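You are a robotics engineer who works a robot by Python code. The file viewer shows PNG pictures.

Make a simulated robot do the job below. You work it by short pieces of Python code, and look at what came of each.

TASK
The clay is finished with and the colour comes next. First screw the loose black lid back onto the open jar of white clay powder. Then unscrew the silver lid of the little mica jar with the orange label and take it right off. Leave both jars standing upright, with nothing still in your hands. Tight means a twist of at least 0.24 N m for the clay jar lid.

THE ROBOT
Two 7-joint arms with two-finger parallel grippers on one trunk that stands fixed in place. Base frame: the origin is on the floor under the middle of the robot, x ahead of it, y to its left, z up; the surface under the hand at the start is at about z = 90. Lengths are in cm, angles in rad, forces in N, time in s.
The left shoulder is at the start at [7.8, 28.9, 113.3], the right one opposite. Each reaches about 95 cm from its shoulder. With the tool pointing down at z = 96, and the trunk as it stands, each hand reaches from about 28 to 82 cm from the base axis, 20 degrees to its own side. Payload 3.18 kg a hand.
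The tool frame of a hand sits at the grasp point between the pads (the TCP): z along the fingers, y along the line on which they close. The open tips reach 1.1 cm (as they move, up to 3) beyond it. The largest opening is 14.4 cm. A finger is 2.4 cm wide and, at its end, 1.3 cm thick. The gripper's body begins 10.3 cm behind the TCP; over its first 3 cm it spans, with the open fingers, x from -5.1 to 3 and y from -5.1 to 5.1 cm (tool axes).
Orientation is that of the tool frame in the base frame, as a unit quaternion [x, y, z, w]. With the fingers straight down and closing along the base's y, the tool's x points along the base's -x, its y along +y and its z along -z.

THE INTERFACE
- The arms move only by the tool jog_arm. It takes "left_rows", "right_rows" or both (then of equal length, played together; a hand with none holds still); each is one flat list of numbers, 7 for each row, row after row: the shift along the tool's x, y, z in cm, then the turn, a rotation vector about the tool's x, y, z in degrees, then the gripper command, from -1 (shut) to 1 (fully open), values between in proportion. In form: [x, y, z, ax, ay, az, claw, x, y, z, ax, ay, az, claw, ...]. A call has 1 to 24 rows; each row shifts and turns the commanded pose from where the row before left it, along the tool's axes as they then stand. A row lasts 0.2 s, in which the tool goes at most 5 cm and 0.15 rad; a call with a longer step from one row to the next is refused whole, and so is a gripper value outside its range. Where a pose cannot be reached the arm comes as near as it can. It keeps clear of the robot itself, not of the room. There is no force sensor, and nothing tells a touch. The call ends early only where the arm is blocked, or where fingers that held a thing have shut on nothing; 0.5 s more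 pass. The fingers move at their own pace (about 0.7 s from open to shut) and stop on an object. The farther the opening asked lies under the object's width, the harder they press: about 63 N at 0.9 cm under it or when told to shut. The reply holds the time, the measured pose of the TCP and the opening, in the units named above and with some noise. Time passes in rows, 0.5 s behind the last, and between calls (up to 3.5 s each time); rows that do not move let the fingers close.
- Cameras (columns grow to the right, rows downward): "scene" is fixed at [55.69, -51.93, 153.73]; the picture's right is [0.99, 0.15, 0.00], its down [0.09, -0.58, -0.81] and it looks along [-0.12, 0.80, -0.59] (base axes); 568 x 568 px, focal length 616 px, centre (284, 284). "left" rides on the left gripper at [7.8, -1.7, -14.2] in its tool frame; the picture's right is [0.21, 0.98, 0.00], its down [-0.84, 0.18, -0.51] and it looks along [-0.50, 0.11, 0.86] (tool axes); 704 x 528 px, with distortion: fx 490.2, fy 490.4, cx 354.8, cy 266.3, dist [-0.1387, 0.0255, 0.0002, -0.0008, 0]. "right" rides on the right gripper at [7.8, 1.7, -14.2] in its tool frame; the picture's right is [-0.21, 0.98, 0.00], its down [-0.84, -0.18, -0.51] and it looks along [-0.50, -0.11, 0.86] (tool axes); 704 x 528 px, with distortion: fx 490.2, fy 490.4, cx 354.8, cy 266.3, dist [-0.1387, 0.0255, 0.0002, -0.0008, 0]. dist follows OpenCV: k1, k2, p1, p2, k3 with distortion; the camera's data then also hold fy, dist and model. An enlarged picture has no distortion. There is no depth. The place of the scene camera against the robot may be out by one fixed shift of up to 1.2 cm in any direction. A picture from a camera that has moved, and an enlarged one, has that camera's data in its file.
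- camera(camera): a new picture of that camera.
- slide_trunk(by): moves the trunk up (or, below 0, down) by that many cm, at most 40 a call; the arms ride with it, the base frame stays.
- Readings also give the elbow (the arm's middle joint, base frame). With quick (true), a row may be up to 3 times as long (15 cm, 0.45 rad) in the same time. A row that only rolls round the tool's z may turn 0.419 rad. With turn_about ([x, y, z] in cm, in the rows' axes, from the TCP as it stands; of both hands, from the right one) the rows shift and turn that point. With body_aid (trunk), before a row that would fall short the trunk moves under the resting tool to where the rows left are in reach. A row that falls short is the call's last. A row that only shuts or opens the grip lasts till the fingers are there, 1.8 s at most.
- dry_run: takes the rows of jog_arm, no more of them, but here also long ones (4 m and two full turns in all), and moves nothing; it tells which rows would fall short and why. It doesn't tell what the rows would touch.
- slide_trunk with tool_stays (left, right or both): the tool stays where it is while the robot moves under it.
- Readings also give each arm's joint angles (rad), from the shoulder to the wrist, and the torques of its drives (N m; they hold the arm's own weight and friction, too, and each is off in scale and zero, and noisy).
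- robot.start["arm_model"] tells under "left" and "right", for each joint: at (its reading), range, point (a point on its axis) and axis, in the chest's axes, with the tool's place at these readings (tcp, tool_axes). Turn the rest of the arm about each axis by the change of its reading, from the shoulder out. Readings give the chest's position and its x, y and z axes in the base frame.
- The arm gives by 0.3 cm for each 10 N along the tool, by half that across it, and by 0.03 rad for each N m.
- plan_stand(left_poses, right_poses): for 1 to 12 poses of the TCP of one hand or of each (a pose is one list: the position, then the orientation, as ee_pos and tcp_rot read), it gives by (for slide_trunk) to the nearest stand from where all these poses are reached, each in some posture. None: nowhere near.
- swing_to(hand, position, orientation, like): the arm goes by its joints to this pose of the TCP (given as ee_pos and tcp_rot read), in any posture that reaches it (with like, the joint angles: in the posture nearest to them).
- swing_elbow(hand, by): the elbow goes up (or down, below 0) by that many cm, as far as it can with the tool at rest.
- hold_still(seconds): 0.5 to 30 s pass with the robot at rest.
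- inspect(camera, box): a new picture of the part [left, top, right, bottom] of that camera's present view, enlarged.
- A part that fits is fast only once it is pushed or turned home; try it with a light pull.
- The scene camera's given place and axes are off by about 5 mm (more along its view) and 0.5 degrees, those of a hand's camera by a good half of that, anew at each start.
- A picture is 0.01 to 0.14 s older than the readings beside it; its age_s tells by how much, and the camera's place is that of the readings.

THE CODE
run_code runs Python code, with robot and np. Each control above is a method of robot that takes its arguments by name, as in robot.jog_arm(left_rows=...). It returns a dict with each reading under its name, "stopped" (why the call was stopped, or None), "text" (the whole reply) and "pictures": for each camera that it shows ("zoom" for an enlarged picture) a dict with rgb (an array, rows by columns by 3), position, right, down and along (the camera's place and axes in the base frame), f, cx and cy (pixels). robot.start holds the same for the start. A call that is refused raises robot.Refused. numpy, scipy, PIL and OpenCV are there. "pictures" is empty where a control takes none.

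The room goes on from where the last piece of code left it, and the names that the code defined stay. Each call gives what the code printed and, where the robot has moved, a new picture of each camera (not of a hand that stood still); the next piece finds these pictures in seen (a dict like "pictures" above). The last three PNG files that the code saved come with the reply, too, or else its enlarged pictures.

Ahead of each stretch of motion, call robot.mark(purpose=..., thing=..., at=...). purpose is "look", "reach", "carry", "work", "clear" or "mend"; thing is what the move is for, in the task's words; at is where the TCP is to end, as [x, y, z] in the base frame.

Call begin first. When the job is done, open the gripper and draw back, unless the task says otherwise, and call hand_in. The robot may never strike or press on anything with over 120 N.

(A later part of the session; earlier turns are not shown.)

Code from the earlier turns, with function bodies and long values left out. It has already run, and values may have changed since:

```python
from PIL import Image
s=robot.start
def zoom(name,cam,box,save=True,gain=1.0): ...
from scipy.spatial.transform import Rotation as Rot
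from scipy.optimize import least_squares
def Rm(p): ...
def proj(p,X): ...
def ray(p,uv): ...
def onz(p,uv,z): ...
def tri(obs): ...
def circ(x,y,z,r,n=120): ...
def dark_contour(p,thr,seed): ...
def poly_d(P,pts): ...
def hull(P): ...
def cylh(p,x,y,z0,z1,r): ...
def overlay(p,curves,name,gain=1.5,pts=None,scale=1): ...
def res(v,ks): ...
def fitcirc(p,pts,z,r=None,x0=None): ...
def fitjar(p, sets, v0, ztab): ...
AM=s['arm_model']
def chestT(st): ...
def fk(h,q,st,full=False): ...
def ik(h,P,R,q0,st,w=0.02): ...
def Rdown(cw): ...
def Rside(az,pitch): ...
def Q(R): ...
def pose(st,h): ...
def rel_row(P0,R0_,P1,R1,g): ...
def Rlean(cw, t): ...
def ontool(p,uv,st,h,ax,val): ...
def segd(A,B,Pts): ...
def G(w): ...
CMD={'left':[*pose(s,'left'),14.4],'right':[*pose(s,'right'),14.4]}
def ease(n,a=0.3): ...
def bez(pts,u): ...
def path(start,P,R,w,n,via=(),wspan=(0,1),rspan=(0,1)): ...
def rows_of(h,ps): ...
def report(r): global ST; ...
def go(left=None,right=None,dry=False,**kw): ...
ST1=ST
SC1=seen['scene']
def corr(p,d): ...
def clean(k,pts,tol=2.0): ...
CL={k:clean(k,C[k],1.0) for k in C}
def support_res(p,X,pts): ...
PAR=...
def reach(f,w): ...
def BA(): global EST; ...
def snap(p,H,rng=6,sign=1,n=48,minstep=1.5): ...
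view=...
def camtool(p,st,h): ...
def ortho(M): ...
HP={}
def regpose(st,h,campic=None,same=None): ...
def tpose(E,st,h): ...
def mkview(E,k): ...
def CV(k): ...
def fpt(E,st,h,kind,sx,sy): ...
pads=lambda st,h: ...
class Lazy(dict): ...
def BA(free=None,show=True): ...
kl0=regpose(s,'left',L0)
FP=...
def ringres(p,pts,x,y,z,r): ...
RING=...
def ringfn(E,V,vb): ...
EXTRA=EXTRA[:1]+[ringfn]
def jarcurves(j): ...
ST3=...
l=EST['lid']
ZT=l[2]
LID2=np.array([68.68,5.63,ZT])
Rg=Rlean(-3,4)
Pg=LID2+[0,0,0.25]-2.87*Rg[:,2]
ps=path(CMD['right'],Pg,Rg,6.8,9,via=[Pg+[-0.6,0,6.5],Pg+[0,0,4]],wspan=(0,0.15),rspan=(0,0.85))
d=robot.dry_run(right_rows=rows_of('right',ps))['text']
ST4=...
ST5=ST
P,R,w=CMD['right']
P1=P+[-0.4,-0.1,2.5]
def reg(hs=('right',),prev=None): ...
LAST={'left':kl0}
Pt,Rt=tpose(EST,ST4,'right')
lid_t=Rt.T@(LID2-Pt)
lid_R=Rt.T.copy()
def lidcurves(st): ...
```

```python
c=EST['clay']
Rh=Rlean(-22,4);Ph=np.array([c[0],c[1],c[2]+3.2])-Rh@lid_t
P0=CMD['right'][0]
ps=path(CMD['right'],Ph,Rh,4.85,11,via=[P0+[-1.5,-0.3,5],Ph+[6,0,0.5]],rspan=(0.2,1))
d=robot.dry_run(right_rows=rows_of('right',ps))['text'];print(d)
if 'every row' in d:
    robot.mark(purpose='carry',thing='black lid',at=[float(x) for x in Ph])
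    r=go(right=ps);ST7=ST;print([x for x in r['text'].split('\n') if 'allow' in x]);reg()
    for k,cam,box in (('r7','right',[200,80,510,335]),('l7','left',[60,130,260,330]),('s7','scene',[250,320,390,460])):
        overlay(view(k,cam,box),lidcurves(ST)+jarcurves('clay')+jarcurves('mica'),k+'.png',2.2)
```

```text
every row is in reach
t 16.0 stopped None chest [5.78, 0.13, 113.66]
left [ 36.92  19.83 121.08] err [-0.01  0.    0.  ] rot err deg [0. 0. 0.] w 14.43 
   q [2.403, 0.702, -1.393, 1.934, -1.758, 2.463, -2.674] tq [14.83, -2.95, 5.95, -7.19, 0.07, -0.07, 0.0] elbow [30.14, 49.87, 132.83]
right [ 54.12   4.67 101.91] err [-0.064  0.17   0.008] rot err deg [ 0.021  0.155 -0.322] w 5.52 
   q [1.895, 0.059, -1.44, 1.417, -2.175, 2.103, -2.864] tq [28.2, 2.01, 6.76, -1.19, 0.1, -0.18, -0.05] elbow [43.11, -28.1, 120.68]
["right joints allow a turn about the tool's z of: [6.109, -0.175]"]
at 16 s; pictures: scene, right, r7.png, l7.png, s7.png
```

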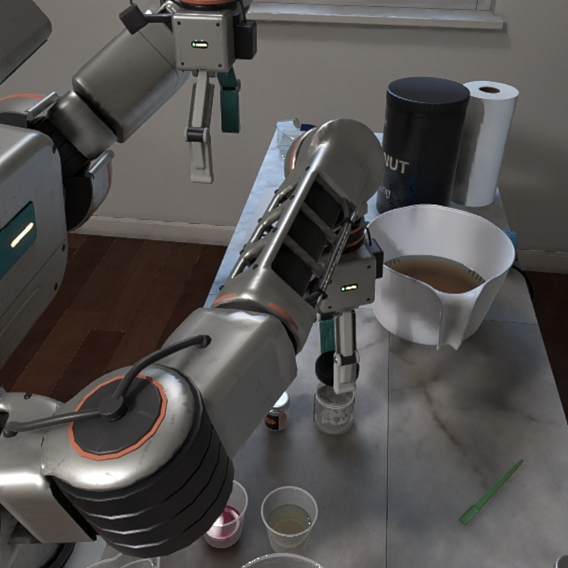

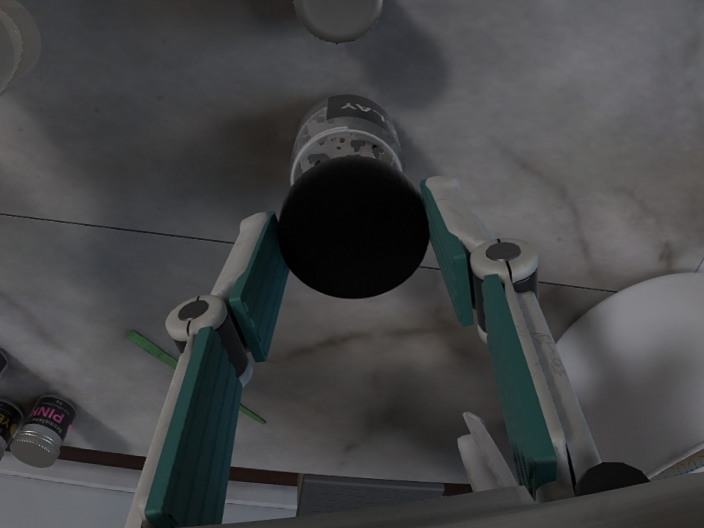

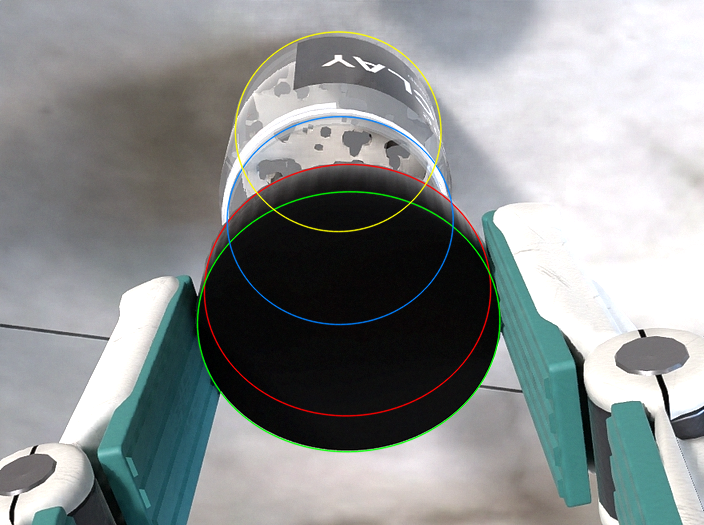

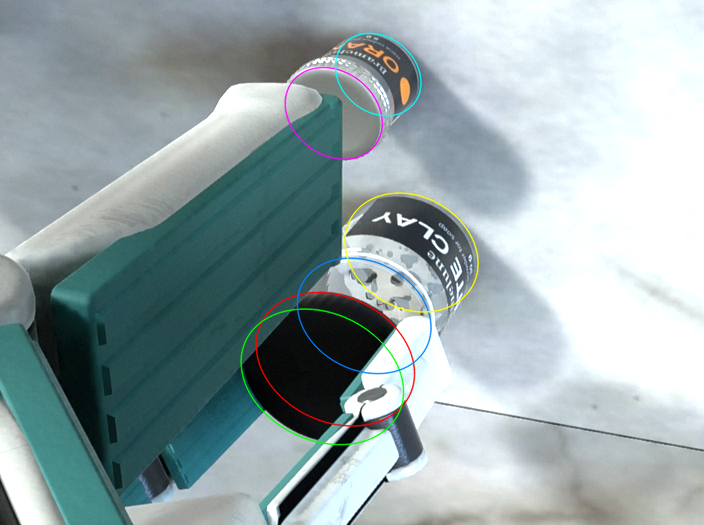

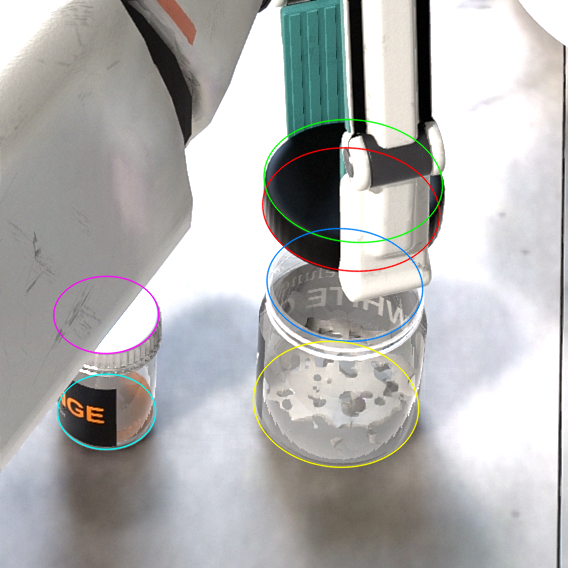

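```python
def armoverlay(p,st,h,name,box,scale=3):
    _,_,pts,axs=fk(h,st[h+'_joint angles'],st,True);W=pts[5];a=axs[5]
    u=np.cross(a,[0,0,1]);u/=np.linalg.norm(u);v=np.cross(a,u);t=np.linspace(0,2*np.pi,60)[:,None]
    sg=1 if h=='right' else -1
    ring=lambda d,r:W+sg*d*a+r*(np.cos(t)*u+np.sin(t)*v)
    vw=(W-p['position']);vw/=np.linalg.norm(vw);e1=np.cross(vw,[0,0,1]);e1/=np.linalg.norm(e1);e2=np.cross(vw,e1)
    im=overlay(p,[W+4*(np.cos(t)*e1+np.sin(t)*e2),W+6*(np.cos(t)*e1+np.sin(t)*e2),np.array([W,W+sg*8*a]),ring(5,3.3),np.array([pts[3],W]),np.array([pts[6],W])],None,1.5,scale=scale)
    Image.fromarray(im[box[1]*scale:box[3]*scale,box[0]*scale:box[2]*scale]).save(name);print(W,a)
armoverlay(corr(SC1,EST['scene']),ST1,'right','a.png',[300,110,560,340])
armoverlay(corr(seen['scene'],EST['scene']),ST,'right','b.png',[200,80,440,340])
print('handle',tri([(CV('m_s'),(57,428)),(CV('m_l'),(243,37))]),tri([(CV('m_s'),(163,170)),(CV('m_l'),(306,228))]),tri([(CV('m_s'),(85,185)),(CV('m_l'),(300,170))]))
print(fitcirc(CV('m_l'),[(178,370),(200,290),(260,240),(340,221),(400,230),(200,420),(250,449)],101.5))
```

```text
[ 65.526   7.089 122.149] [-0.135  0.837 -0.53 ]
[ 52.663   4.124 126.9  ] [-0.499  0.698 -0.514]
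handle (array([43.228, 33.281, 92.87 ]), [0.0, 0.0]) (array([ 46.163,  34.435, 101.457]), [0.07, 0.07]) (array([ 44.128,  33.417, 101.432]), [0.16, 0.16])
(array([50.512, 36.692,  4.957]), np.float64(0.05437896068486214))
at 16 s; pictures: a.png, b.png
```

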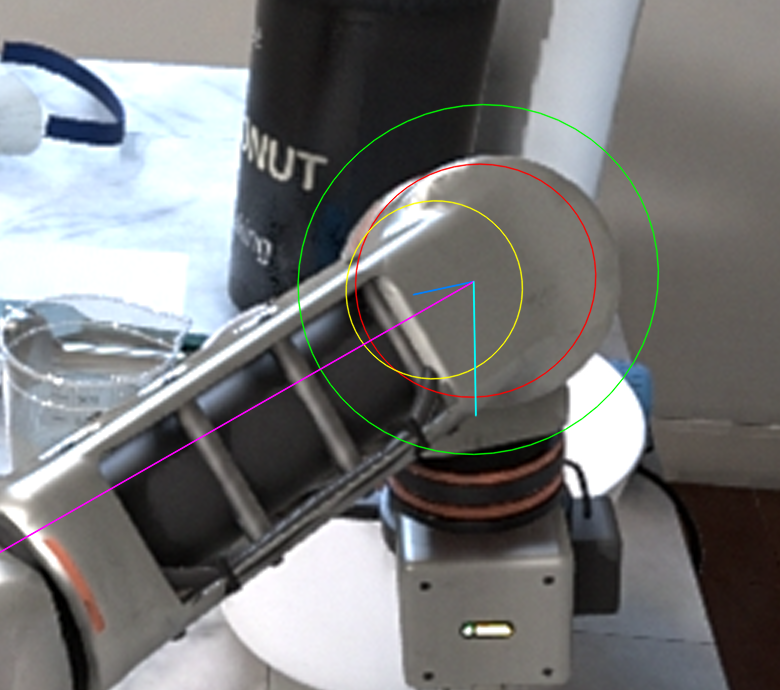

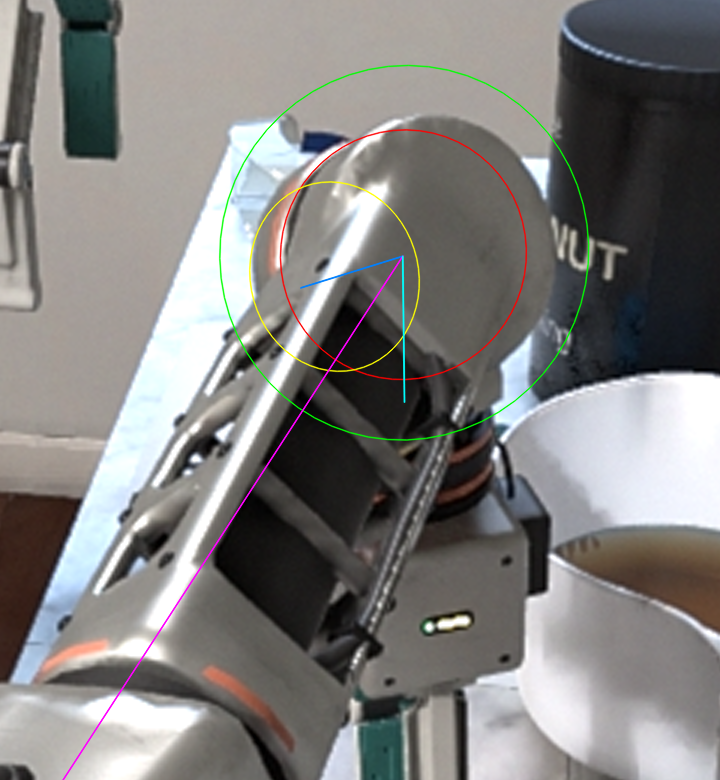

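```python
cup=np.vstack([circ(50.5,36.7,101.5,5.1,40)]+[np.array([[46.2,34.4,101.5],[45,33.9,101.6],[44.1,33.4,101.4],[43.5,33.2,100.5],[43.3,33.2,98],[43.2,33.3,93]])+d for d in ([0.4,-0.85,0],[-0.4,0.85,0])])
bucket=np.vstack([circ(67.5,31,103,11.8,60),[[67.8,13.8,96],[68,15,102]]])
def cyld(A,B,r,Pts):
    L=np.linalg.norm(B-A);a=(B-A)/L;t=(Pts-A)@a;rad=np.linalg.norm(Pts-A-t[:,None]*a,axis=1)-r;ax=np.maximum(-t,t-L)
    return (np.hypot(np.maximum(rad,0),np.maximum(ax,0))+np.minimum(np.maximum(rad,ax),0)).min()
def clr(q,st,Pts):
    P,R,pts,axs=fk('left',q,st,True);W=pts[5]
    return np.round([segd(pts[3],W,Pts)-4.3,cyld(W+3.5*axs[5],W-6*axs[5],4.1,Pts),cyld(W,P-10*R[:,2],5,Pts)],1)
def holdpose(cxy,az,ph,e=1.0,gap=0.3,rc=2.87):
    R=Rside(az,ph);p=np.radians(ph);d=np.array([np.cos(np.radians(az)),np.sin(np.radians(az)),0])
    tip=np.array([cxy[0],cxy[1],ZT+gap+1.2*np.cos(p)])+d*(e-1.2*np.sin(p));return tip-rc*R[:,2],R,d
like=[2.15,0.72,-2.42,2.29,-0.48,-0.54,-0.68]
PH,RH,dH=holdpose(EST['clay'],-58,24)
for n,P,R in [('hold',PH,RH),('near',PH-4*dH+[0,0,2],RH),('pre',PH-8*dH+[0,0,7],RH),('mica',*holdpose(EST['mica'],-62,19)[:2]),('mica pre',holdpose(EST['mica'],-62,19)[0]-4*dH+[0,0,1],Rside(-62,19))]:
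    q,e=ik('left',P,R,like,ST);_,_,pts,axs=fk('left',q,ST,True);print(n,P,q,round(e,2),'elbow',pts[3],'W',pts[5],-axs[5],clr(q,ST,cup),clr(q,ST,bucket))
    if n=='pre': qpre,Ppre=q,P
q0=np.array(ST['left_joint angles'])
for u in np.linspace(0,1,11):
    q=q0+(qpre-q0)*u;P,R,pts,_=fk('left',q,ST,True);print(round(u,1),P,R[:,2],'tips',P+8.5*R[:,1]+R[:,2],P-8.5*R[:,1]+R[:,2],'W',pts[5],clr(q,ST,cup))
```

```text
hold [53.269  6.371 92.501] [ 2.166  0.704 -2.49   2.275 -0.472 -0.521 -0.715] 0.0 elbow [ 34.789  51.115 124.116] W [ 41.11   25.815 102.706] [-0.19  -0.93   0.315] [2.5 3.8 3.4] [10.8 10.1  8.9]
near [51.15   9.763 94.501] [ 2.276  0.832 -2.565  2.364 -0.522 -0.447 -0.747] 0.0 elbow [ 30.833  54.753 125.183] W [ 38.99   29.207 104.706] [-0.17  -0.927  0.334] [2.9 1.9 2. ] [12.6 12.1  8.8]
pre [49.03  13.156 99.501] [ 2.451  1.057 -2.566  2.455 -0.121 -0.228 -1.26 ] 0.0 elbow [ 23.75   59.852 124.658] W [ 36.87   32.598 109.707] [ 0.195 -0.812  0.55 ] [6.6 5.9 3.8] [15.8 15.9  8.7]
mica [46.026  4.947 92.307] [ 2.067  0.761 -2.491  2.435 -0.54  -0.685 -0.76 ] 0.0 elbow [ 34.496  52.726 120.934] W [ 34.876  25.899 100.474] [-0.241 -0.884  0.401] [5.3 5.7 6.2] [16.6 16.4 15.2]
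mica pre [43.907  8.339 93.307] [ 2.135  0.914 -2.566  2.513 -0.621 -0.595 -0.811] 0.01 elbow [ 30.279  56.769 120.894] W [ 32.772  29.295 101.467] [-0.209 -0.878  0.431] [6.8 6.  6.3] [18.7 18.4 15.6]
0.0 [ 36.955  19.848 121.19 ] [-0.002 -0.001 -1.   ] tips [ 36.938  28.347 120.178] [ 36.967  11.347 120.202] W [ 37.018  19.89  146.29 ] [32.6 42.3 31.3]
0.1 [ 38.249  18.636 117.589] [-0.023 -0.067 -0.997] tips [ 38.087  27.049 116.025] [ 38.364  10.089 117.157] W [ 38.836  20.323 142.625] [32.1 38.8 27.5]
0.2 [ 38.725  16.845 114.139] [-0.065 -0.17  -0.983] tips [ 38.102  25.04  111.749] [ 39.218   8.311 114.561] W [ 40.357  21.11  138.82 ] [30.7 35.2 23.9]
0.3 [ 38.625  14.647 111.159] [-0.115 -0.3   -0.947] tips [ 37.144  22.389 107.826] [ 39.877   6.304 112.599] W [ 41.514  22.198 134.922] [28.4 31.  20.7]
0.4 [ 38.364  12.263 108.89 ] [-0.155 -0.448 -0.88 ] tips [ 35.623  19.206 104.702] [ 40.795   4.425 111.318] W [ 42.252  23.523 130.984] [25.6 26.3 18.4]
0.5 [ 38.431   9.992 107.377] [-0.163 -0.598 -0.784] tips [ 34.143  15.693 102.648] [ 42.391   3.095 110.538] W [ 42.531  25.017 127.062] [22.2 21.8 17. ]
0.6 [ 39.247   8.206 106.423] [-0.123 -0.733 -0.669] tips [ 33.363  12.187 101.65 ] [ 44.885   2.76  109.858] W [ 42.329  26.609 123.213] [18.4 17.4 15.4]
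0.7 [ 41.009   7.32  105.621] [-0.025 -0.833 -0.553] tips [ 33.801   9.152 101.386] [ 48.166   3.823 108.751] W [ 41.642  28.228 119.495] [14.5 13.4 12.7]
0.8 [ 43.584   7.714 104.464] [ 0.123 -0.88  -0.459] tips [ 35.659   7.122 101.288] [ 51.756   6.546 106.723] W [ 40.481  29.806 115.968] [11.1 10.   9.6]
0.9 [ 46.499   9.643 102.502] [ 0.303 -0.862 -0.406] tips [ 38.709   6.589 100.703] [ 54.896  10.973 103.489] W [ 38.876  31.28  112.688] [8.3 7.3 6.6]
1.0 [49.03  13.156 99.501] [ 0.484 -0.775 -0.407] tips [42.306  7.876 99.095] [56.722 16.885 99.094] W [ 36.87   32.598 109.707] [6.6 5.9 3.8]
at 16 s; pictures: none, as the robot has not moved
```

```python
def ik_fix(h,P,R,q0,st,j,val):
    rg=np.array(AM[h]['range']);q0=np.clip(np.array(q0,float),rg[:,0]+1e-3,rg[:,1]-1e-3)
    def f(q):
        p,r=fk(h,q,st);return np.concatenate([p-P,30*Rot.from_matrix(r@R.T).as_rotvec(),[5*(q[j]-val)]])
    o=least_squares(f,q0,bounds=(rg[:,0],rg[:,1]));return o.x,np.linalg.norm(o.fun[:6])
for az,ph in ((-58,24),(-56,25),(-55,26)):
    P,R,d=holdpose(EST['clay'],az,ph)
    for n,PP in (('hold',P),('near',P-3*d+[0,0,3])):
        for q5 in (-2.85,-2.7):
            q,e=ik_fix('left',PP,R,[1.4,0.97,-1.56,2.29,-2.68,0.53,0.63],ST,4,q5);pts=fk('left',q,ST,True)[2];print(az,ph,n,q,pts[3],clr(q,ST,cup))
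Pr,Rr=pose(ST,'right')
rb=np.array([Pr+Rr@np.array(v) for v in [[x,y,z] for x in (-1.3,1.3) for y in (-5,5) for z in (3,0,-3,-6,-9)]+[[x,y,z] for x in (-5,0,3) for y in (-4,4) for z in (-10.3,-13,-16,-20)]+[[9.5,3.2,-14],[9.5,0,-14],[6.5,3.2,-14],[9.5,3.2,-17]]])
def lefthand_clr(q,w):
    P,R,pts,_=fk('left',q,ST,True)
    return min(min(segd(P+sy*(w/2+1.2)*R[:,1]+2.5*R[:,2],P+sy*(w/2+1.2)*R[:,1]-5*R[:,2],rb)-1.5 for sy in (1,-1)),segd(P-12*R[:,2],pts[5],rb)-5,np.linalg.norm(rb-(P+R@[8.4,-1.7,-15.2]),axis=1).min()-2.3)
for back,up in ((8,7),(10,5),(11,4),(10,3)):
    P=PH-back*dH+[0,0,up];q1,e=ik('left',P,RH,like,ST)
    print(back,up,P,q1,round(e,2),clr(q1,ST,cup),[round(float(min(lefthand_clr(q0+(q1-q0)*u,w) for u in np.linspace(0,1,30))),1) for w in (14.4,6.6)])
for n in (18,):
    ps=path(CMD['left'],PH-7*dH+[0,0,6],RH,6.6,n,via=[[44,18,112]],rspan=(0,0.95))
    print(robot.dry_run(left_rows=rows_of('left',ps))['text'])
```

```text
-58 24 hold [ 1.582  0.963 -1.786  2.275 -2.85   0.45   0.892] [ 30.81   57.125 109.924] [1.4 2.9 3.4]
-58 24 hold [ 1.418  0.974 -1.6    2.275 -2.7    0.505  0.658] [ 29.846  57.35  106.847] [1.3 2.3 3.4]
-58 24 near [ 1.822  1.043 -1.974  2.356 -2.85   0.388  1.014] [ 28.573  58.993 114.661] [3.4 3.6 2.7]
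-58 24 near [ 1.685  1.066 -1.818  2.356 -2.7    0.429  0.807] [ 28.002  59.387 112.272] [3.4 3.7 2.7]
-56 25 hold [ 1.542  0.957 -1.733  2.297 -2.85   0.54   0.854] [ 30.871  56.969 109.151] [2.1 3.7 3.9]
-56 25 hold [ 1.315  0.961 -1.476  2.297 -2.7    0.621  0.58 ] [ 29.531  57.058 104.841] [1.8 3.2 3.9]
-56 25 near [ 1.796  1.038 -1.933  2.381 -2.85   0.477  0.989] [ 28.789  58.856 114.26 ] [4.4 4.7 3.8]
-56 25 near [ 1.606  1.063 -1.719  2.381 -2.7    0.535  0.756] [ 28.037  59.287 110.963] [4.3 4.7 3.8]
-55 26 hold [ 1.553  0.948 -1.733  2.307 -2.85   0.586  0.851] [ 31.156  56.763 109.363] [2.6 4.4 4.3]
-55 26 hold [ 1.285  0.95  -1.431  2.307 -2.7    0.686  0.549] [ 29.597  56.801 104.196] [2.2 3.8 4.3]
-55 26 near [ 1.817  1.026 -1.942  2.392 -2.85   0.52   0.993] [ 29.109  58.612 114.699] [5.  5.3 4.4]
-55 26 near [ 1.599  1.054 -1.698  2.392 -2.7    0.589  0.745] [ 28.286  59.11  110.859] [4.8 5.3 4.4]
8 7 [49.03  13.156 99.501] [ 2.451  1.057 -2.566  2.455 -0.121 -0.228 -1.26 ] 0.0 [6.6 5.9 3.8] [-1.2, -0.8]
10 5 [47.97  14.852 97.501] [ 2.391  1.161 -2.566  2.47  -0.004 -0.199 -1.501] 0.0 [5.8 6.  2.2] [-1.1, -0.3]
11 4 [47.44  15.7   96.501] [ 2.361  1.212 -2.566  2.474  0.066 -0.182 -1.633] 0.0 [5.7 5.8 1.5] [-0.9, 0.2]
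10 3 [47.97  14.852 95.501] [ 2.32   1.148 -2.566  2.455 -0.233 -0.225 -1.31 ] 0.0 [4.7 4.8 1.3] [-0.8, -0.1]
every row is in reach
at 16 s; pictures: scene
```

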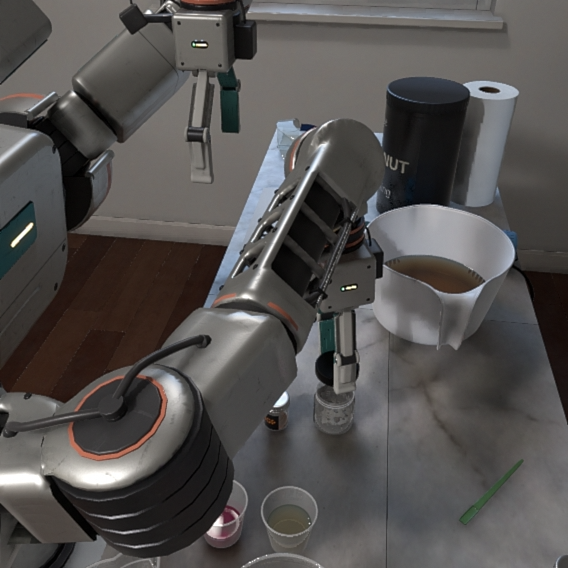

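```python
PH,RH,dH=holdpose(EST['clay'],-57,24.5)
PpreL=PH-6.5*dH+[0,0,3.8]
ps=path(CMD['left'],PpreL,RH,6.6,24,via=[[44,19,110],PpreL-3*dH+[0,0,7]],rspan=(0,0.97),wspan=(0,0.5))
rows=np.array(rows_of('left',ps)).reshape(-1,7);print('max step',np.linalg.norm(rows[:,:3],axis=1).max(),np.radians(np.linalg.norm(rows[:,3:6],axis=1).max()))
q=q0.copy()
for P,R,w in ps[1::2]:
    q,e=ik('left',P,R,q,ST);pts=fk('left',q,ST,True)[2];print(P,np.round(q,2),round(e,2),'el',np.round(pts[3]),'W',np.round(pts[5]),clr(q,ST,cup),clr(q,ST,bucket).min(),round(lefthand_clr(q,w),1))
print(robot.dry_run(left_rows=rows_of('left',ps))['text'])
```

```text
max step 1.7423256125076048 0.1419568469794322
[ 37.19   19.798 120.673] [ 2.38  0.71 -1.38  1.94 -1.75  2.44 -2.63] 0.0 el [ 30.  50. 132.] W [ 37.  20. 146.] [32.  41.7 30.7] 31.6 8.1
[ 37.967  19.678 119.452] [ 2.3   0.74 -1.34  1.95 -1.73  2.39 -2.5 ] 0.0 el [ 31.  51. 130.] W [ 39.  22. 144.] [30.2 40.1 28.8] 29.7 7.5
[ 39.253  19.399 117.422] [ 2.18  0.8  -1.28  1.96 -1.68  2.27 -2.29] 0.0 el [ 32.  53. 127.] W [ 41.  24. 142.] [27.6 37.2 25.8] 26.5 7.1
[ 40.985  18.856 114.648] [ 2.02  0.88 -1.21  2.   -1.62  2.09 -2.02] 0.0 el [ 32.  55. 122.] W [ 43.  28. 138.] [24.5 32.9 21.6] 22.4 6.3
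[ 42.75   18.079 111.746] [ 1.86  0.97 -1.15  2.05 -1.56  1.86 -1.74] 0.0 el [ 30.  57. 118.] W [ 44.  31. 133.] [21.8 27.9 17.3] 18.1 4.8
[ 44.428  17.102 108.854] [ 1.7   1.05 -1.11  2.12 -1.51  1.61 -1.47] 0.0 el [ 28.  59. 115.] W [ 44.  33. 128.] [19.  22.7 13.2] 14.2 4.1
[ 45.987  15.947 105.96 ] [ 1.55  1.13 -1.08  2.2  -1.5   1.32 -1.18] 0.0 el [ 26.  61. 112.] W [ 43.  34. 123.] [15.8 17.2  9.8] 10.9 3.2
[ 47.389  14.661 103.041] [ 1.41  1.19 -1.09  2.29 -1.57  1.02 -0.84] 0.0 el [ 24.  62. 110.] W [ 42.  34. 118.] [11.9 12.   7. ] 8.6 2.1
[ 48.537  13.384 100.205] [ 1.26  1.2  -1.1   2.37 -1.81  0.78 -0.4 ] 0.0 el [ 23.  62. 108.] W [ 40.  33. 113.] [7.7 7.7 4.4] 7.9 1.6
[49.236 12.476 98.074] [ 1.09  1.18 -1.05  2.42 -2.15  0.69  0.  ] 0.0 el [ 22.  62. 105.] W [ 38.  32. 109.] [5.6 5.3 3.2] 8.4 1.9
[49.592 11.964 96.763] [ 1.    1.15 -1.02  2.44 -2.33  0.69  0.18] 0.0 el [ 22.  61. 103.] W [ 37.  31. 107.] [5.  4.4 3.1] 8.9 2.8
[49.698 11.802 96.32 ] [ 0.99  1.14 -1.02  2.43 -2.35  0.69  0.18] 0.0 el [ 22.  61. 103.] W [ 37.  31. 107.] [4.7 4.  2.9] 9.0 3.1
every row is in reach
at 16 s; pictures: scene
```

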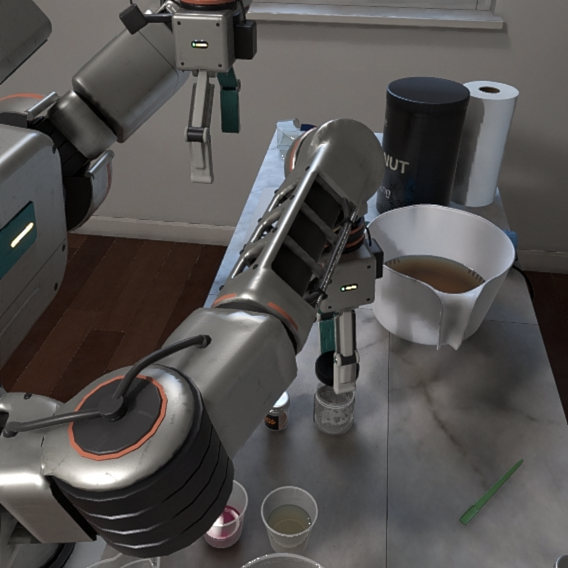

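```python
CMD['left']=[*tpose(EST,s,'left'),14.4]
ps=path(CMD['left'],PpreL,RH,6.6,24,via=[[42.5,19.5,110],PpreL-3.8*dH+[0,0,6.5]],rspan=(0,0.97),wspan=(0,0.5))
d=robot.dry_run(left_rows=rows_of('left',ps))['text'];print(d)
if 'every row' in d:
    robot.mark(purpose='reach',thing='jar of white clay powder',at=[float(x) for x in PpreL])
    r=go(left=ps);ST8=ST;reg(('left','right'));SC8=robot.camera(camera='scene')['pictures']['scene']
    print(clr(ST['left_joint angles'],ST,cup))
    for k,cam,box in (('r8','right',[200,0,560,300]),('l8','left',[130,0,560,330]),('s8','scene',[130,170,400,440])):
        overlay(view(k,cam,box),jarcurves('clay')+jarcurves('mica')+pads(ST,'left')+lidcurves(ST),k+'.png',1.9)
```

```text
every row is in reach
t 21.1 stopped None chest [5.8, 0.13, 113.63]
left [49.51 11.76 96.39] err [-0.188 -0.042  0.07 ] rot err deg [-0.334  0.077 -0.379] w 6.57 
   q [1.031, 1.152, -1.068, 2.431, -2.337, 0.661, 0.199] tq [12.01, 5.7, 7.53, 0.89, -0.29, -1.24, -0.02] elbow [22.23, 60.94, 103.79]
right [ 54.12   4.67 101.91] err [-0.064  0.17   0.008] rot err deg [-0.099  0.127 -0.079] w 5.52 
   q [1.897, 0.059, -1.44, 1.417, -2.175, 2.103, -2.864] tq [27.8, 2.42, 7.05, -1.55, 0.03, -0.2, -0.11] elbow [43.11, -28.1, 120.68]
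[4.6 4.  2.8]
at 21 s; pictures: scene, left, r8.png, l8.png, s8.png
```

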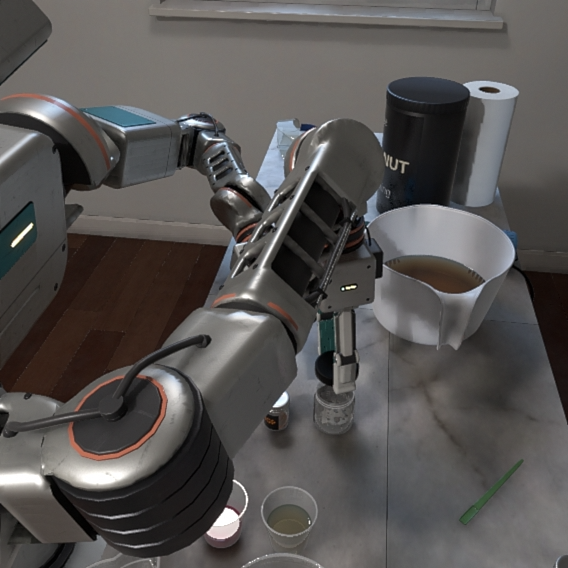

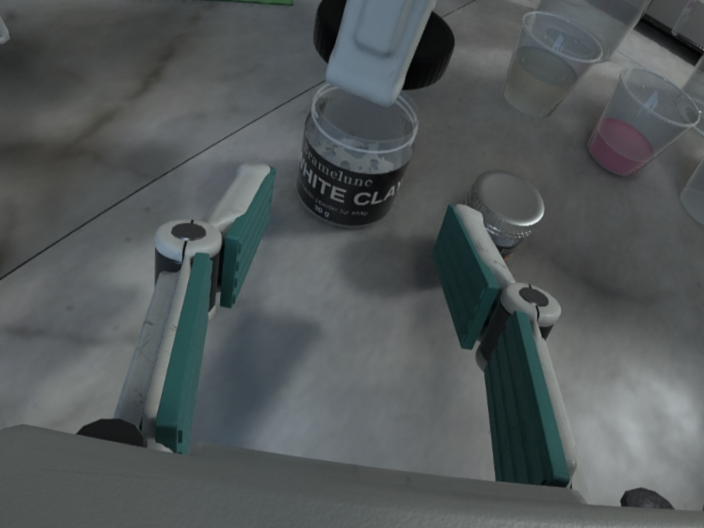

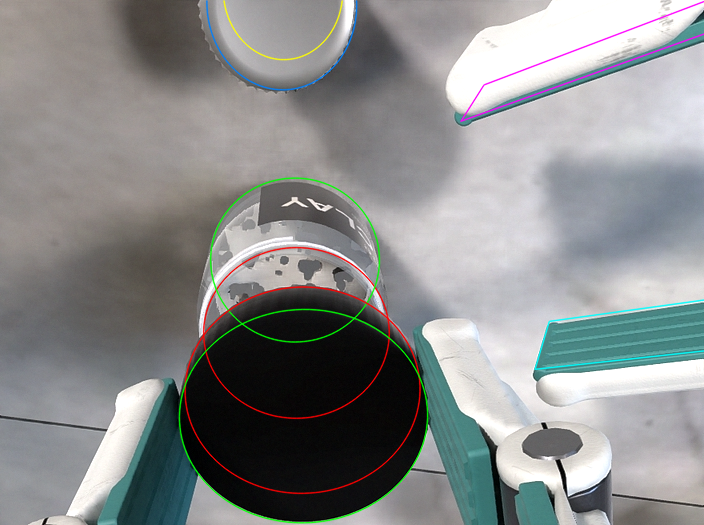

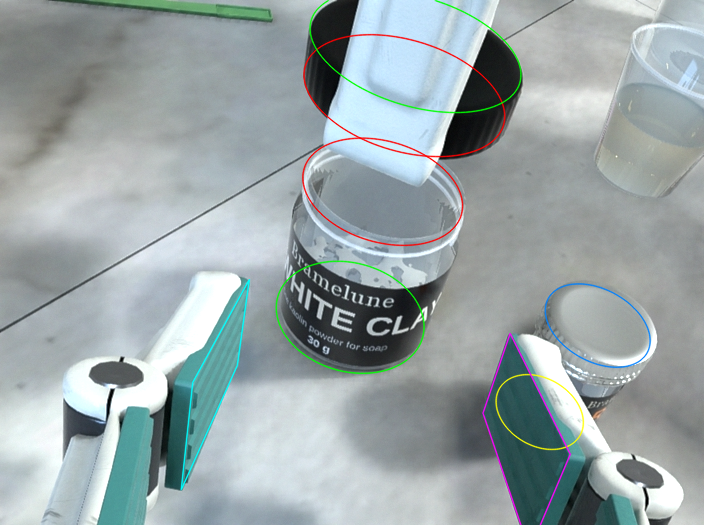

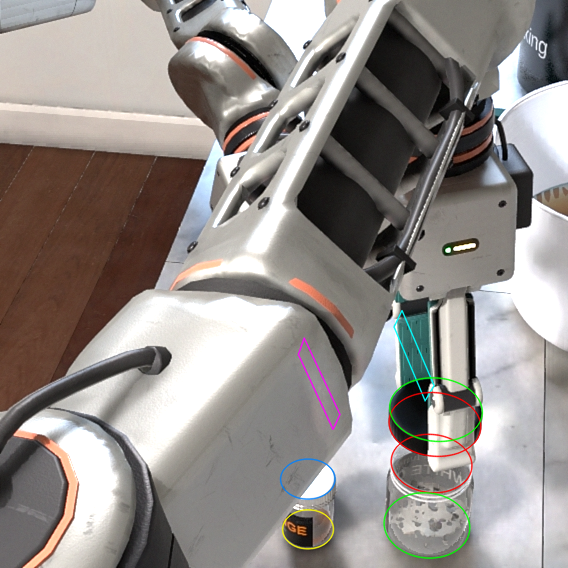

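```python
view('l8c','left',[255,70,465,235],2.0,True);view('l8m','left',[425,155,585,280],2.0,True);view('r8c','right',[255,80,440,210],2.0,True);
```

```text
at 21 s; pictures: l8c.png, l8m.png, r8c.png
```

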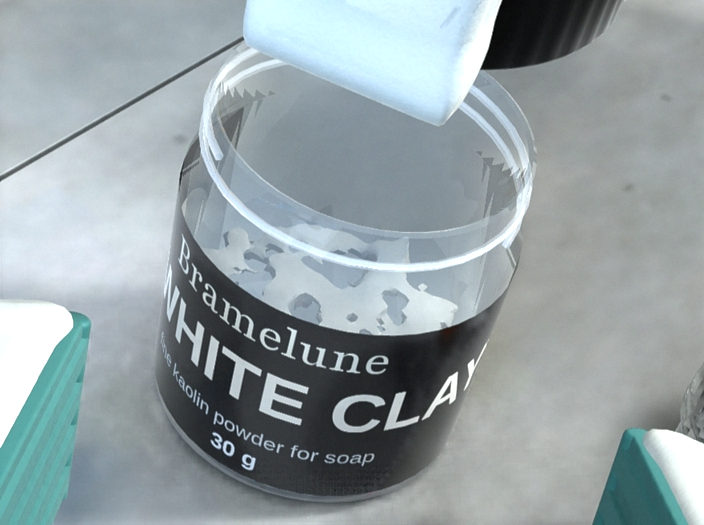

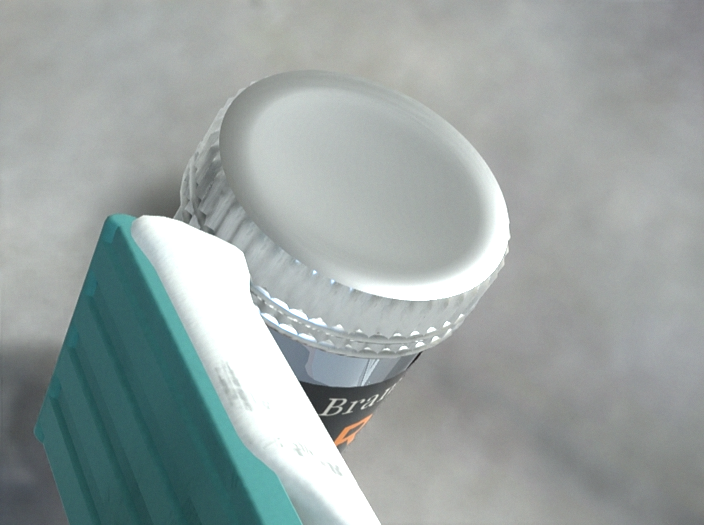

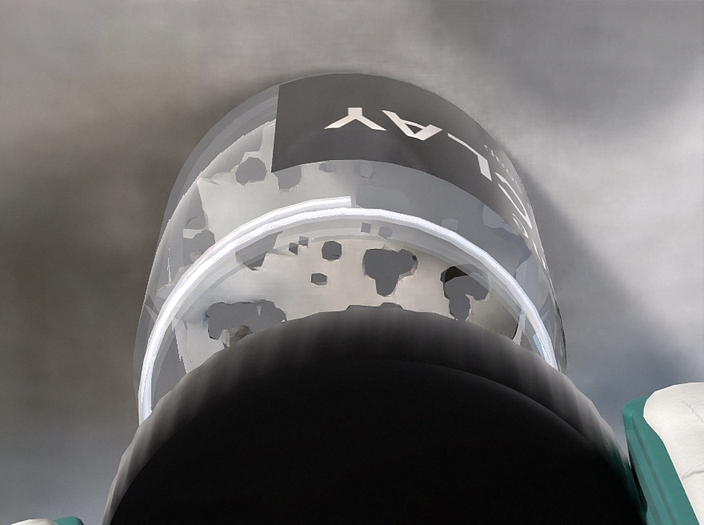

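```python
RING+=[('clay','top','l8c',[(203,105),(211,79),(234,50),(490,76),(520,108),(537,150),(528,190),(490,220),(420,233),(350,225),(285,198),(230,155)]),
('clay','bot','l8c',[(160,402),(185,446),(235,482),(300,501),(360,501),(410,480)]),
('mica','top','l8m',[(220,135),(240,90),(300,70),(370,80),(440,118),(490,170),(509,232),(480,283),(420,301),(350,289),(280,245),(232,188)]),
('mica','top','r8',[(207,20),(225,65),(280,89),(335,65),(356,15)])]
# label bands of the clay jar: z low, z high, radius ; mica lid bottom z, radius
PAR['lab']=(np.array([90.6,93.6,2.75,93.6,1.75]),[1,1,.3,1,.3])
LAB=[('clay',1,2,'l8c',[(181,208),(200,250),(250,297),(330,329),(400,336),(460,325),(500,297)]),('clay',0,2,'l8c',[(156,385),(180,428),(235,471),(300,492),(360,493),(410,474),(434,452)]),
('clay',1,2,'r8c',[(272,172),(310,162),(350,158),(420,169),(480,199),(520,237)]),('clay',0,2,'r8c',[(279,84),(340,73),(400,82),(460,110),(500,150)]),
('clay',1,2,'l_clay',[(274,156),(320,151),(380,163),(440,197),(490,255),(510,320)]),('clay',0,2,'l_clay',[(350,69),(400,64),(460,76),(510,103)]),
('clay',1,2,'s_clay',[(215,158),(270,145),(330,152),(375,175)]),
('mica',3,4,'l8m',[(270,326),(320,349),(380,359),(430,348),(460,325),(180,200)]),('mica',3,4,'s_mica',[(205,272),(235,297),(282,307),(325,295),(355,268)]),('mica',3,4,'r_jars',[(244,165),(255,128),(285,102),(320,96)])]
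def labfn(E,V,vb):
    out=[]
    for j,iz,ir,v,pts in LAB:
        c=E[j];e=ringres(V[v],pts,c[0],c[1],E['lab'][iz],E['lab'][ir]);out.append(e/3)
        if vb: print('lab',j,iz,v,np.round(e,1))
    return np.concatenate(out)
EXTRA=EXTRA[:2]+[labfn]
FP+=[('l8','left','tip',1,-1,(249,279),2),('l8','left','base',-1,-1,(182,490),2),('l8','left','kn',1,-1,(116,374),2),('l8','left','tip',1,1,(510,334),2),('l8','left','tip',-1,1,(483,413),2),('l8','left','kn',1,1,(638,474),2),
('r8','left','tip',1,-1,(534,373),2),('r8','left','tip',-1,-1,(547,320),2),('r8','left','tip',1,1,(464,126),3)]
CL['r4']=None;del CL['r4']
BA()
def jarcurves(j):
    c=EST[j];b=EST['lab']
    return [circ(c[0],c[1],c[2],c[3])]+([circ(c[0],c[1],b[0],b[2]),circ(c[0],c[1],b[1],b[2])] if j=='clay' else [circ(c[0],c[1],b[3],b[4]),circ(c[0],c[1],EST['lid'][2]+0.15,c[4])])
for k in ('l8c','l8m','r8c'): overlay(CV(k),jarcurves('clay')+jarcurves('mica')+lidcurves(ST),k+'.png',1.9)
```

```text
g2 right base -1 1 [-0.463  2.617]
s_lid 0.48; r_lid 0.45; l_lid 0.58; r1_lid 0.71; r2 0.6; clay top s_clay [-3.4 -3.  -2.2 -0.   4.5 -1.3 -0.5 -0.4 -0.2 -0.7  2.2 -2. ]
clay bot s_clay [-2.5 -1.3 -2.9 -2.9 -3.3 -2.2 -1.3]
clay top l_clay [-0.   1.4  1.1 -0.7 -1.7 -0.3  4.7]
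clay bot l_clay [ 3.3  4.9  4.8  3.  -0.1]
mica top s_mica [-2.1 -2.4 -2.  -2.6 -0.4 -0.  -0.2 -0.4 -1.5]
mica bot s_mica [ 0.2 -0.7 -1.1 -0.6  1.1]
mica top r_jars [-2.3 -0.4 -2.4 -0.7  1.2  4.   2.2 -1.3]
mica bot r_jars [-2.1 -0.1  0.3  1.9]
mica bot l_jars [ 0.8  0.2  0.  -0.6]
mica top l_jars [-3.6 -0.6  2.6  0.5 -0.7 -0.7]
clay top l8c [ 5.9  0.3 -3.1 -0.5  0.4  1.8  1.6 -1.3 -3.6 -2.7 -2.5  0.6]
clay bot l8c [-2.   1.6  1.7  0.2  0.4 -2.6]
mica top l8m [-0.7  2.5  0.4  0.2 -0.9  0.4  1.7  1.5  2.   2.2 -1.6 -1. ]
mica top r8 [-3.4  0.5 -0.9  2.5  2.8]
lab clay 1 l8c [-0.6  0.6  1.8  0.5  0.8  2.6  2. ]
lab clay 0 l8c [ 1.2  0.2 -0.2 -0.6 -0.  -1.9 -3.7]
lab clay 1 r8c [ 0.3  0.2  0.7  0.6  0.3 -0.6]
lab clay 0 r8c [ 2.   0.7 -1.5 -1.3 -2.2]
lab clay 1 l_clay [ 0.3 -0.6 -2.1 -3.5 -3.4 -0.1]
lab clay 0 l_clay [ 0.4 -0.4  1.2  3.2]
lab clay 1 s_clay [-2.7 -0.6  2.5  4.6]
lab mica 3 l8m [-0.8 -0.4  0.2 -0.5 -0.1 -1.3]
lab mica 3 s_mica [-1.3 -0.2  1.3  0.3  0.6]
lab mica 3 r_jars [ 1.8  5.2  3.3 -3.2]

scene [ 0.261  0.635  0.625  0.061 -0.371  0.034] +- [0.144 0.15  0.141 0.107]
left [-0.05   0.283 -0.06  -0.108 -0.02   0.296] +- [0.038 0.043 0.059 0.106]
right [ 0.023 -0.204  0.267 -0.014  0.028 -0.521] +- [0.029 0.043 0.061 0.106]
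fin [1.189 2.835 5.653 1.309 1.455 6.053 6.526 2.661 0.046 0.243] +- [0.009 0.062 0.033 0.021]
lid [71.37   7.673 89.971  1.196  2.714] +- [0.051 0.043 0.069 0.032]
pip [78.37   1.597 90.026] +- [0.108 0.066 0.118]
pip2 [70.157 -8.36  90.129] +- [0.077 0.078 0.105]
hand1 [67.794 13.818 96.113] +- [0.088 0.071 0.115]
spout [ 56.064  39.606 101.419] +- [0.105 0.164 0.158]
l@0.0 [ 0.016 -0.032 -0.046 -0.016  0.006  0.022] +- [0.048 0.052 0.055 0.089]
r@0.0 [-0.012  0.015  0.056  0.014 -0.003 -0.014] +- [0.049 0.052 0.06  0.084]
r@3.7 [ 0.008 -0.101  0.043  0.004  0.022 -0.012] +- [0.04  0.041 0.044 0.088]
r@5.8 [-0.045  0.053 -0.009  0.004 -0.018  0.017] +- [0.042 0.041 0.045 0.092]
clay [54.407  4.531 95.765  2.425  2.702] +- [0.038 0.038 0.063 0.016]
mica [46.99   3.03  94.774  1.677  1.582] +- [0.039 0.04  0.064 0.013]
r@8.6 [-0. -0. -0. -0. -0. -0.] +- [0.06 0.06 0.06 0.1 ]
r@10.9 [ 0.  0. -0.  0. -0.  0.] +- [0.06 0.06 0.06 0.1 ]
r@13.3 [ 0. -0. -0. -0. -0.  0.] +- [0.06 0.06 0.06 0.1 ]
r@16.0 [ 0. -0. -0.  0. -0. -0.] +- [0.06 0.06 0.06 0.1 ]
l@21.1 [ 0.062  0.023 -0.041  0.005  0.014 -0.008] +- [0.041 0.047 0.047 0.097]
r@21.1 [-0.028  0.022 -0.     0.033  0.008  0.047] +- [0.037 0.038 0.056 0.099]
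lab [90.441 94.122  2.673 93.859  1.776] +- [0.076 0.066 0.02  0.075]
reach [1.0, 2.79, 2.83, 2.76]
at 21 s; pictures: l8c.png, l8m.png, r8c.png
```

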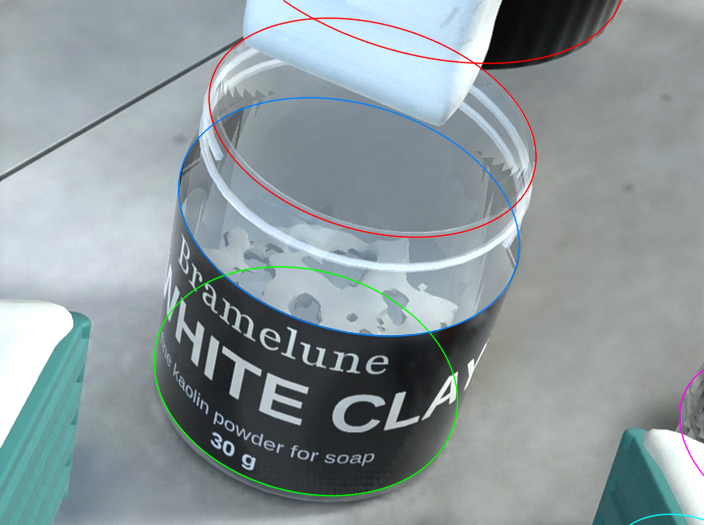

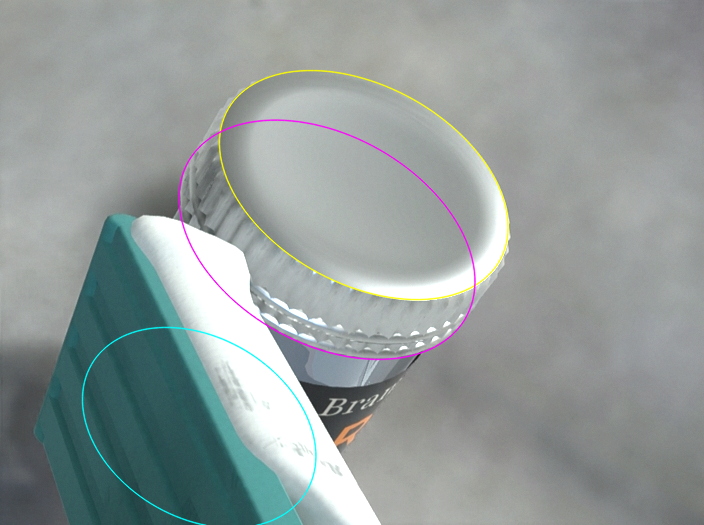

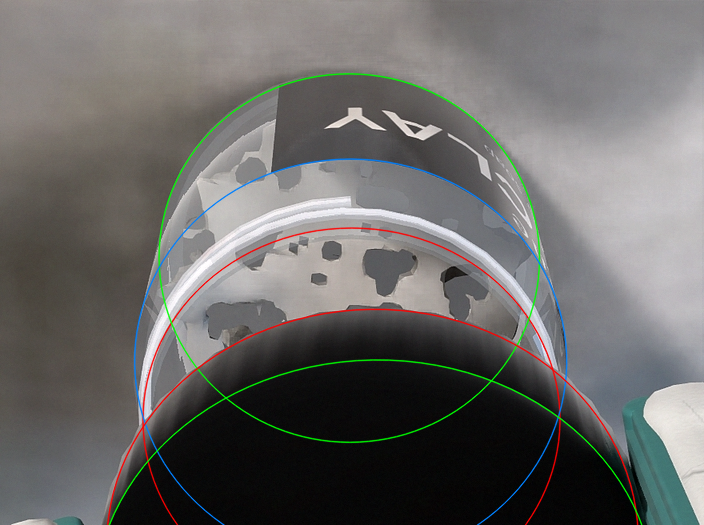

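```python
ZT=EST['lid'][2];l=EST['lid']
PH,RH,dH=holdpose(EST['clay'],-57,24.5,e=1.05,gap=0.33,rc=2.83)
Pt,Rt=tpose(EST,ST,'left');print('true-cmd',Pt-CMD['left'][0])
PHc=PH+[0.08,0,0]
ps=path(CMD['left'],PHc,RH,6.28,8,via=[PHc-3*dH+[0,0,1.3]],wspan=(0,0.02))
d=robot.dry_run(left_rows=rows_of('left',ps))['text'];print(d)
if 'every row' in d:
    robot.mark(purpose='reach',thing='jar of white clay powder',at=[float(x) for x in PHc])
    r=go(left=ps);ST9=ST;reg(('left','right'))
    print(clr(ST['left_joint angles'],ST,cup),pads(ST,'left'))
    for k,cam,box in (('r9','right',[200,0,520,240]),('l9','left',[150,30,640,380]),('s9','scene',[240,320,390,470])):
        overlay(view(k,cam,box),jarcurves('clay')+jarcurves('mica')+pads(ST,'left')+lidcurves(ST),k+'.png',1.9)
```

```text
true-cmd [-0.093 -0.098  0.021]
every row is in reach
t 23.1 stopped None chest [5.8, 0.13, 113.63]
left [53.15  6.1  92.51] err [-0.236 -0.127 -0.056] rot err deg [-0.334  0.077 -0.379] w 6.25 
   q [0.997, 0.909, -1.11, 2.281, -2.527, 0.74, 0.211] tq [14.47, 4.27, 7.97, 2.3, -0.31, -1.11, 0.06] elbow [27.24, 55.89, 98.36]
right [ 54.12   4.68 101.91] err [-0.064  0.18   0.008] rot err deg [-0.099  0.127 -0.079] w 5.52 
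   q [1.897, 0.059, -1.44, 1.417, -2.175, 2.103, -2.864] tq [27.23, 3.0, 7.09, -1.18, 0.01, -0.18, -0.08] elbow [43.11, -28.1, 120.68]
[1.3 2.7 3.7] [array([[52.181,  1.768, 92.487],
       [51.645,  2.586, 90.319],
       [48.704,  6.822, 92.646],
       [49.241,  6.004, 94.814]]), array([[57.518,  5.193, 92.458],
       [56.982,  6.011, 90.29 ],
       [54.374, 10.46 , 92.615],
       [54.91 ,  9.642, 94.783]])]
at 23 s; pictures: scene, left, r9.png, l9.png, s9.png
```

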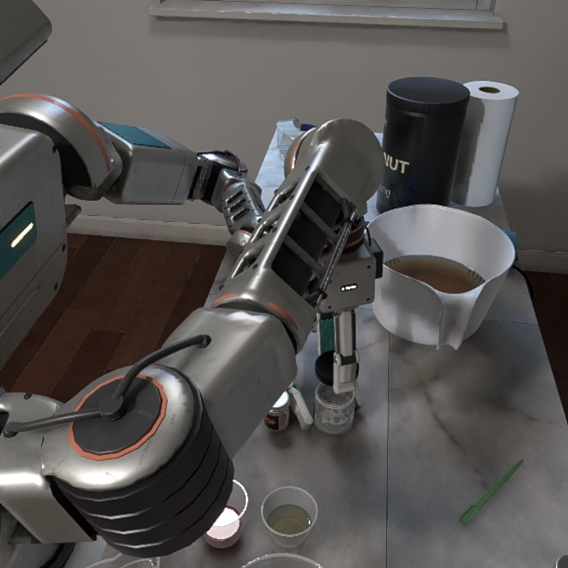

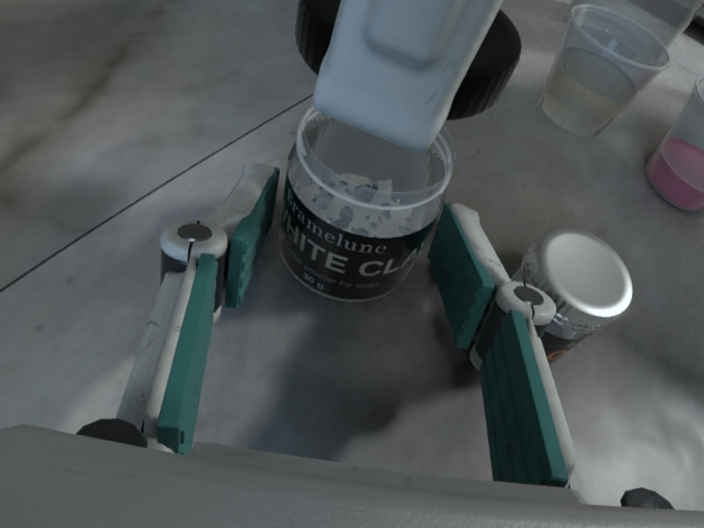

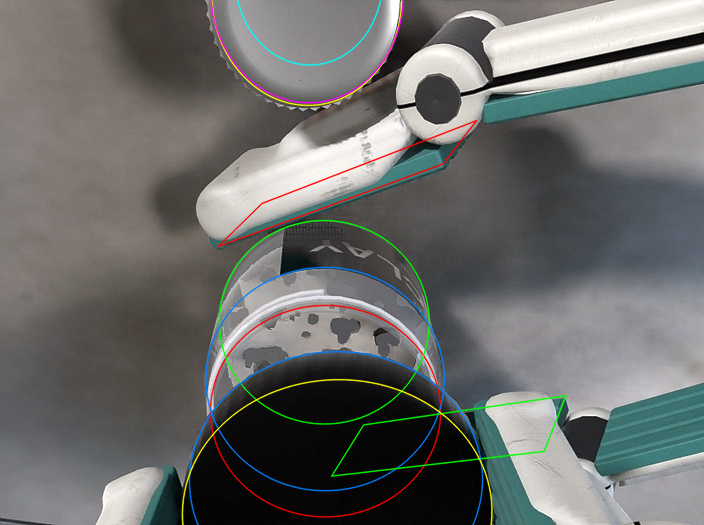

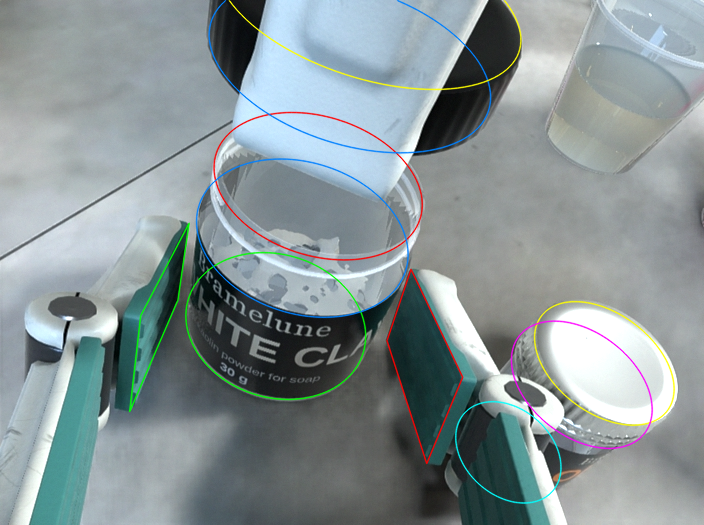

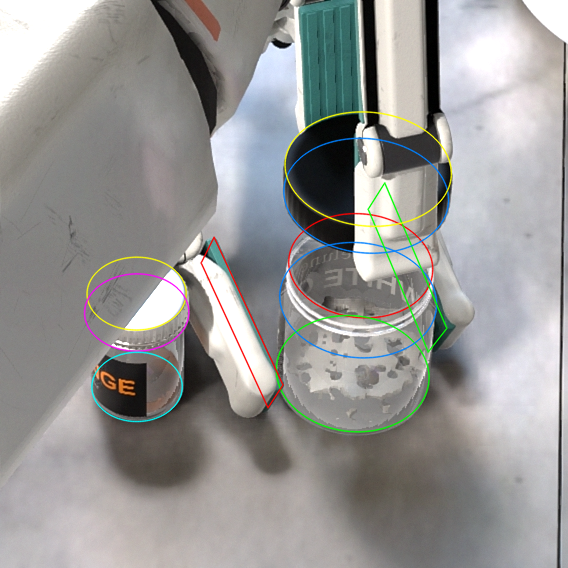

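```python
P,R,w=CMD['left'];P2=P+0.17*np.array([0.839,0.545,0])
r=go(left=[[P2,R,5.7],[P2,R,4.7],[P2,R,4.7]]);ST10=ST;reg(('left','right'))
for k,cam,box in (('r10','right',[255,50,470,210]),('l10','left',[180,0,580,310]),('s10','scene',[285,340,385,440])):
    overlay(view(k,cam,box),jarcurves('clay')+jarcurves('mica')+lidcurves(ST),k+'.png',1.9)
print(tpose(EST,ST,'right'),tpose(EST,ST9,'right')[0],tpose(EST,ST8,'right')[0])
```

```text
t 24.0 stopped None chest [5.79, 0.13, 113.64]
left [53.53  6.19 92.51] err [ 0.002 -0.13  -0.056] rot err deg [-0.279  0.048 -0.464] w 5.28 
   q [0.998, 0.911, -1.11, 2.276, -2.519, 0.735, 0.206] tq [15.09, 5.2, 7.95, 2.01, -0.23, -1.14, -0.03] elbow [27.37, 55.92, 98.6]
right [ 54.12   4.67 101.9 ] err [-0.064  0.17  -0.002] rot err deg [-0.099  0.127 -0.079] w 5.52 
   q [1.897, 0.059, -1.44, 1.417, -2.175, 2.103, -2.864] tq [27.81, 2.26, 7.15, -1.12, 0.02, -0.17, -0.08] elbow [43.11, -28.1, 120.68]
(array([ 54.21 ,   4.627, 101.865]), array([[-0.926, -0.372,  0.063],
       [-0.371,  0.928,  0.024],
       [-0.068, -0.001, -0.998]])) [ 54.211   4.632 101.871] [ 54.182   4.649 101.87 ]
at 24 s; pictures: scene, left, r10.png, l10.png, s10.png
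```

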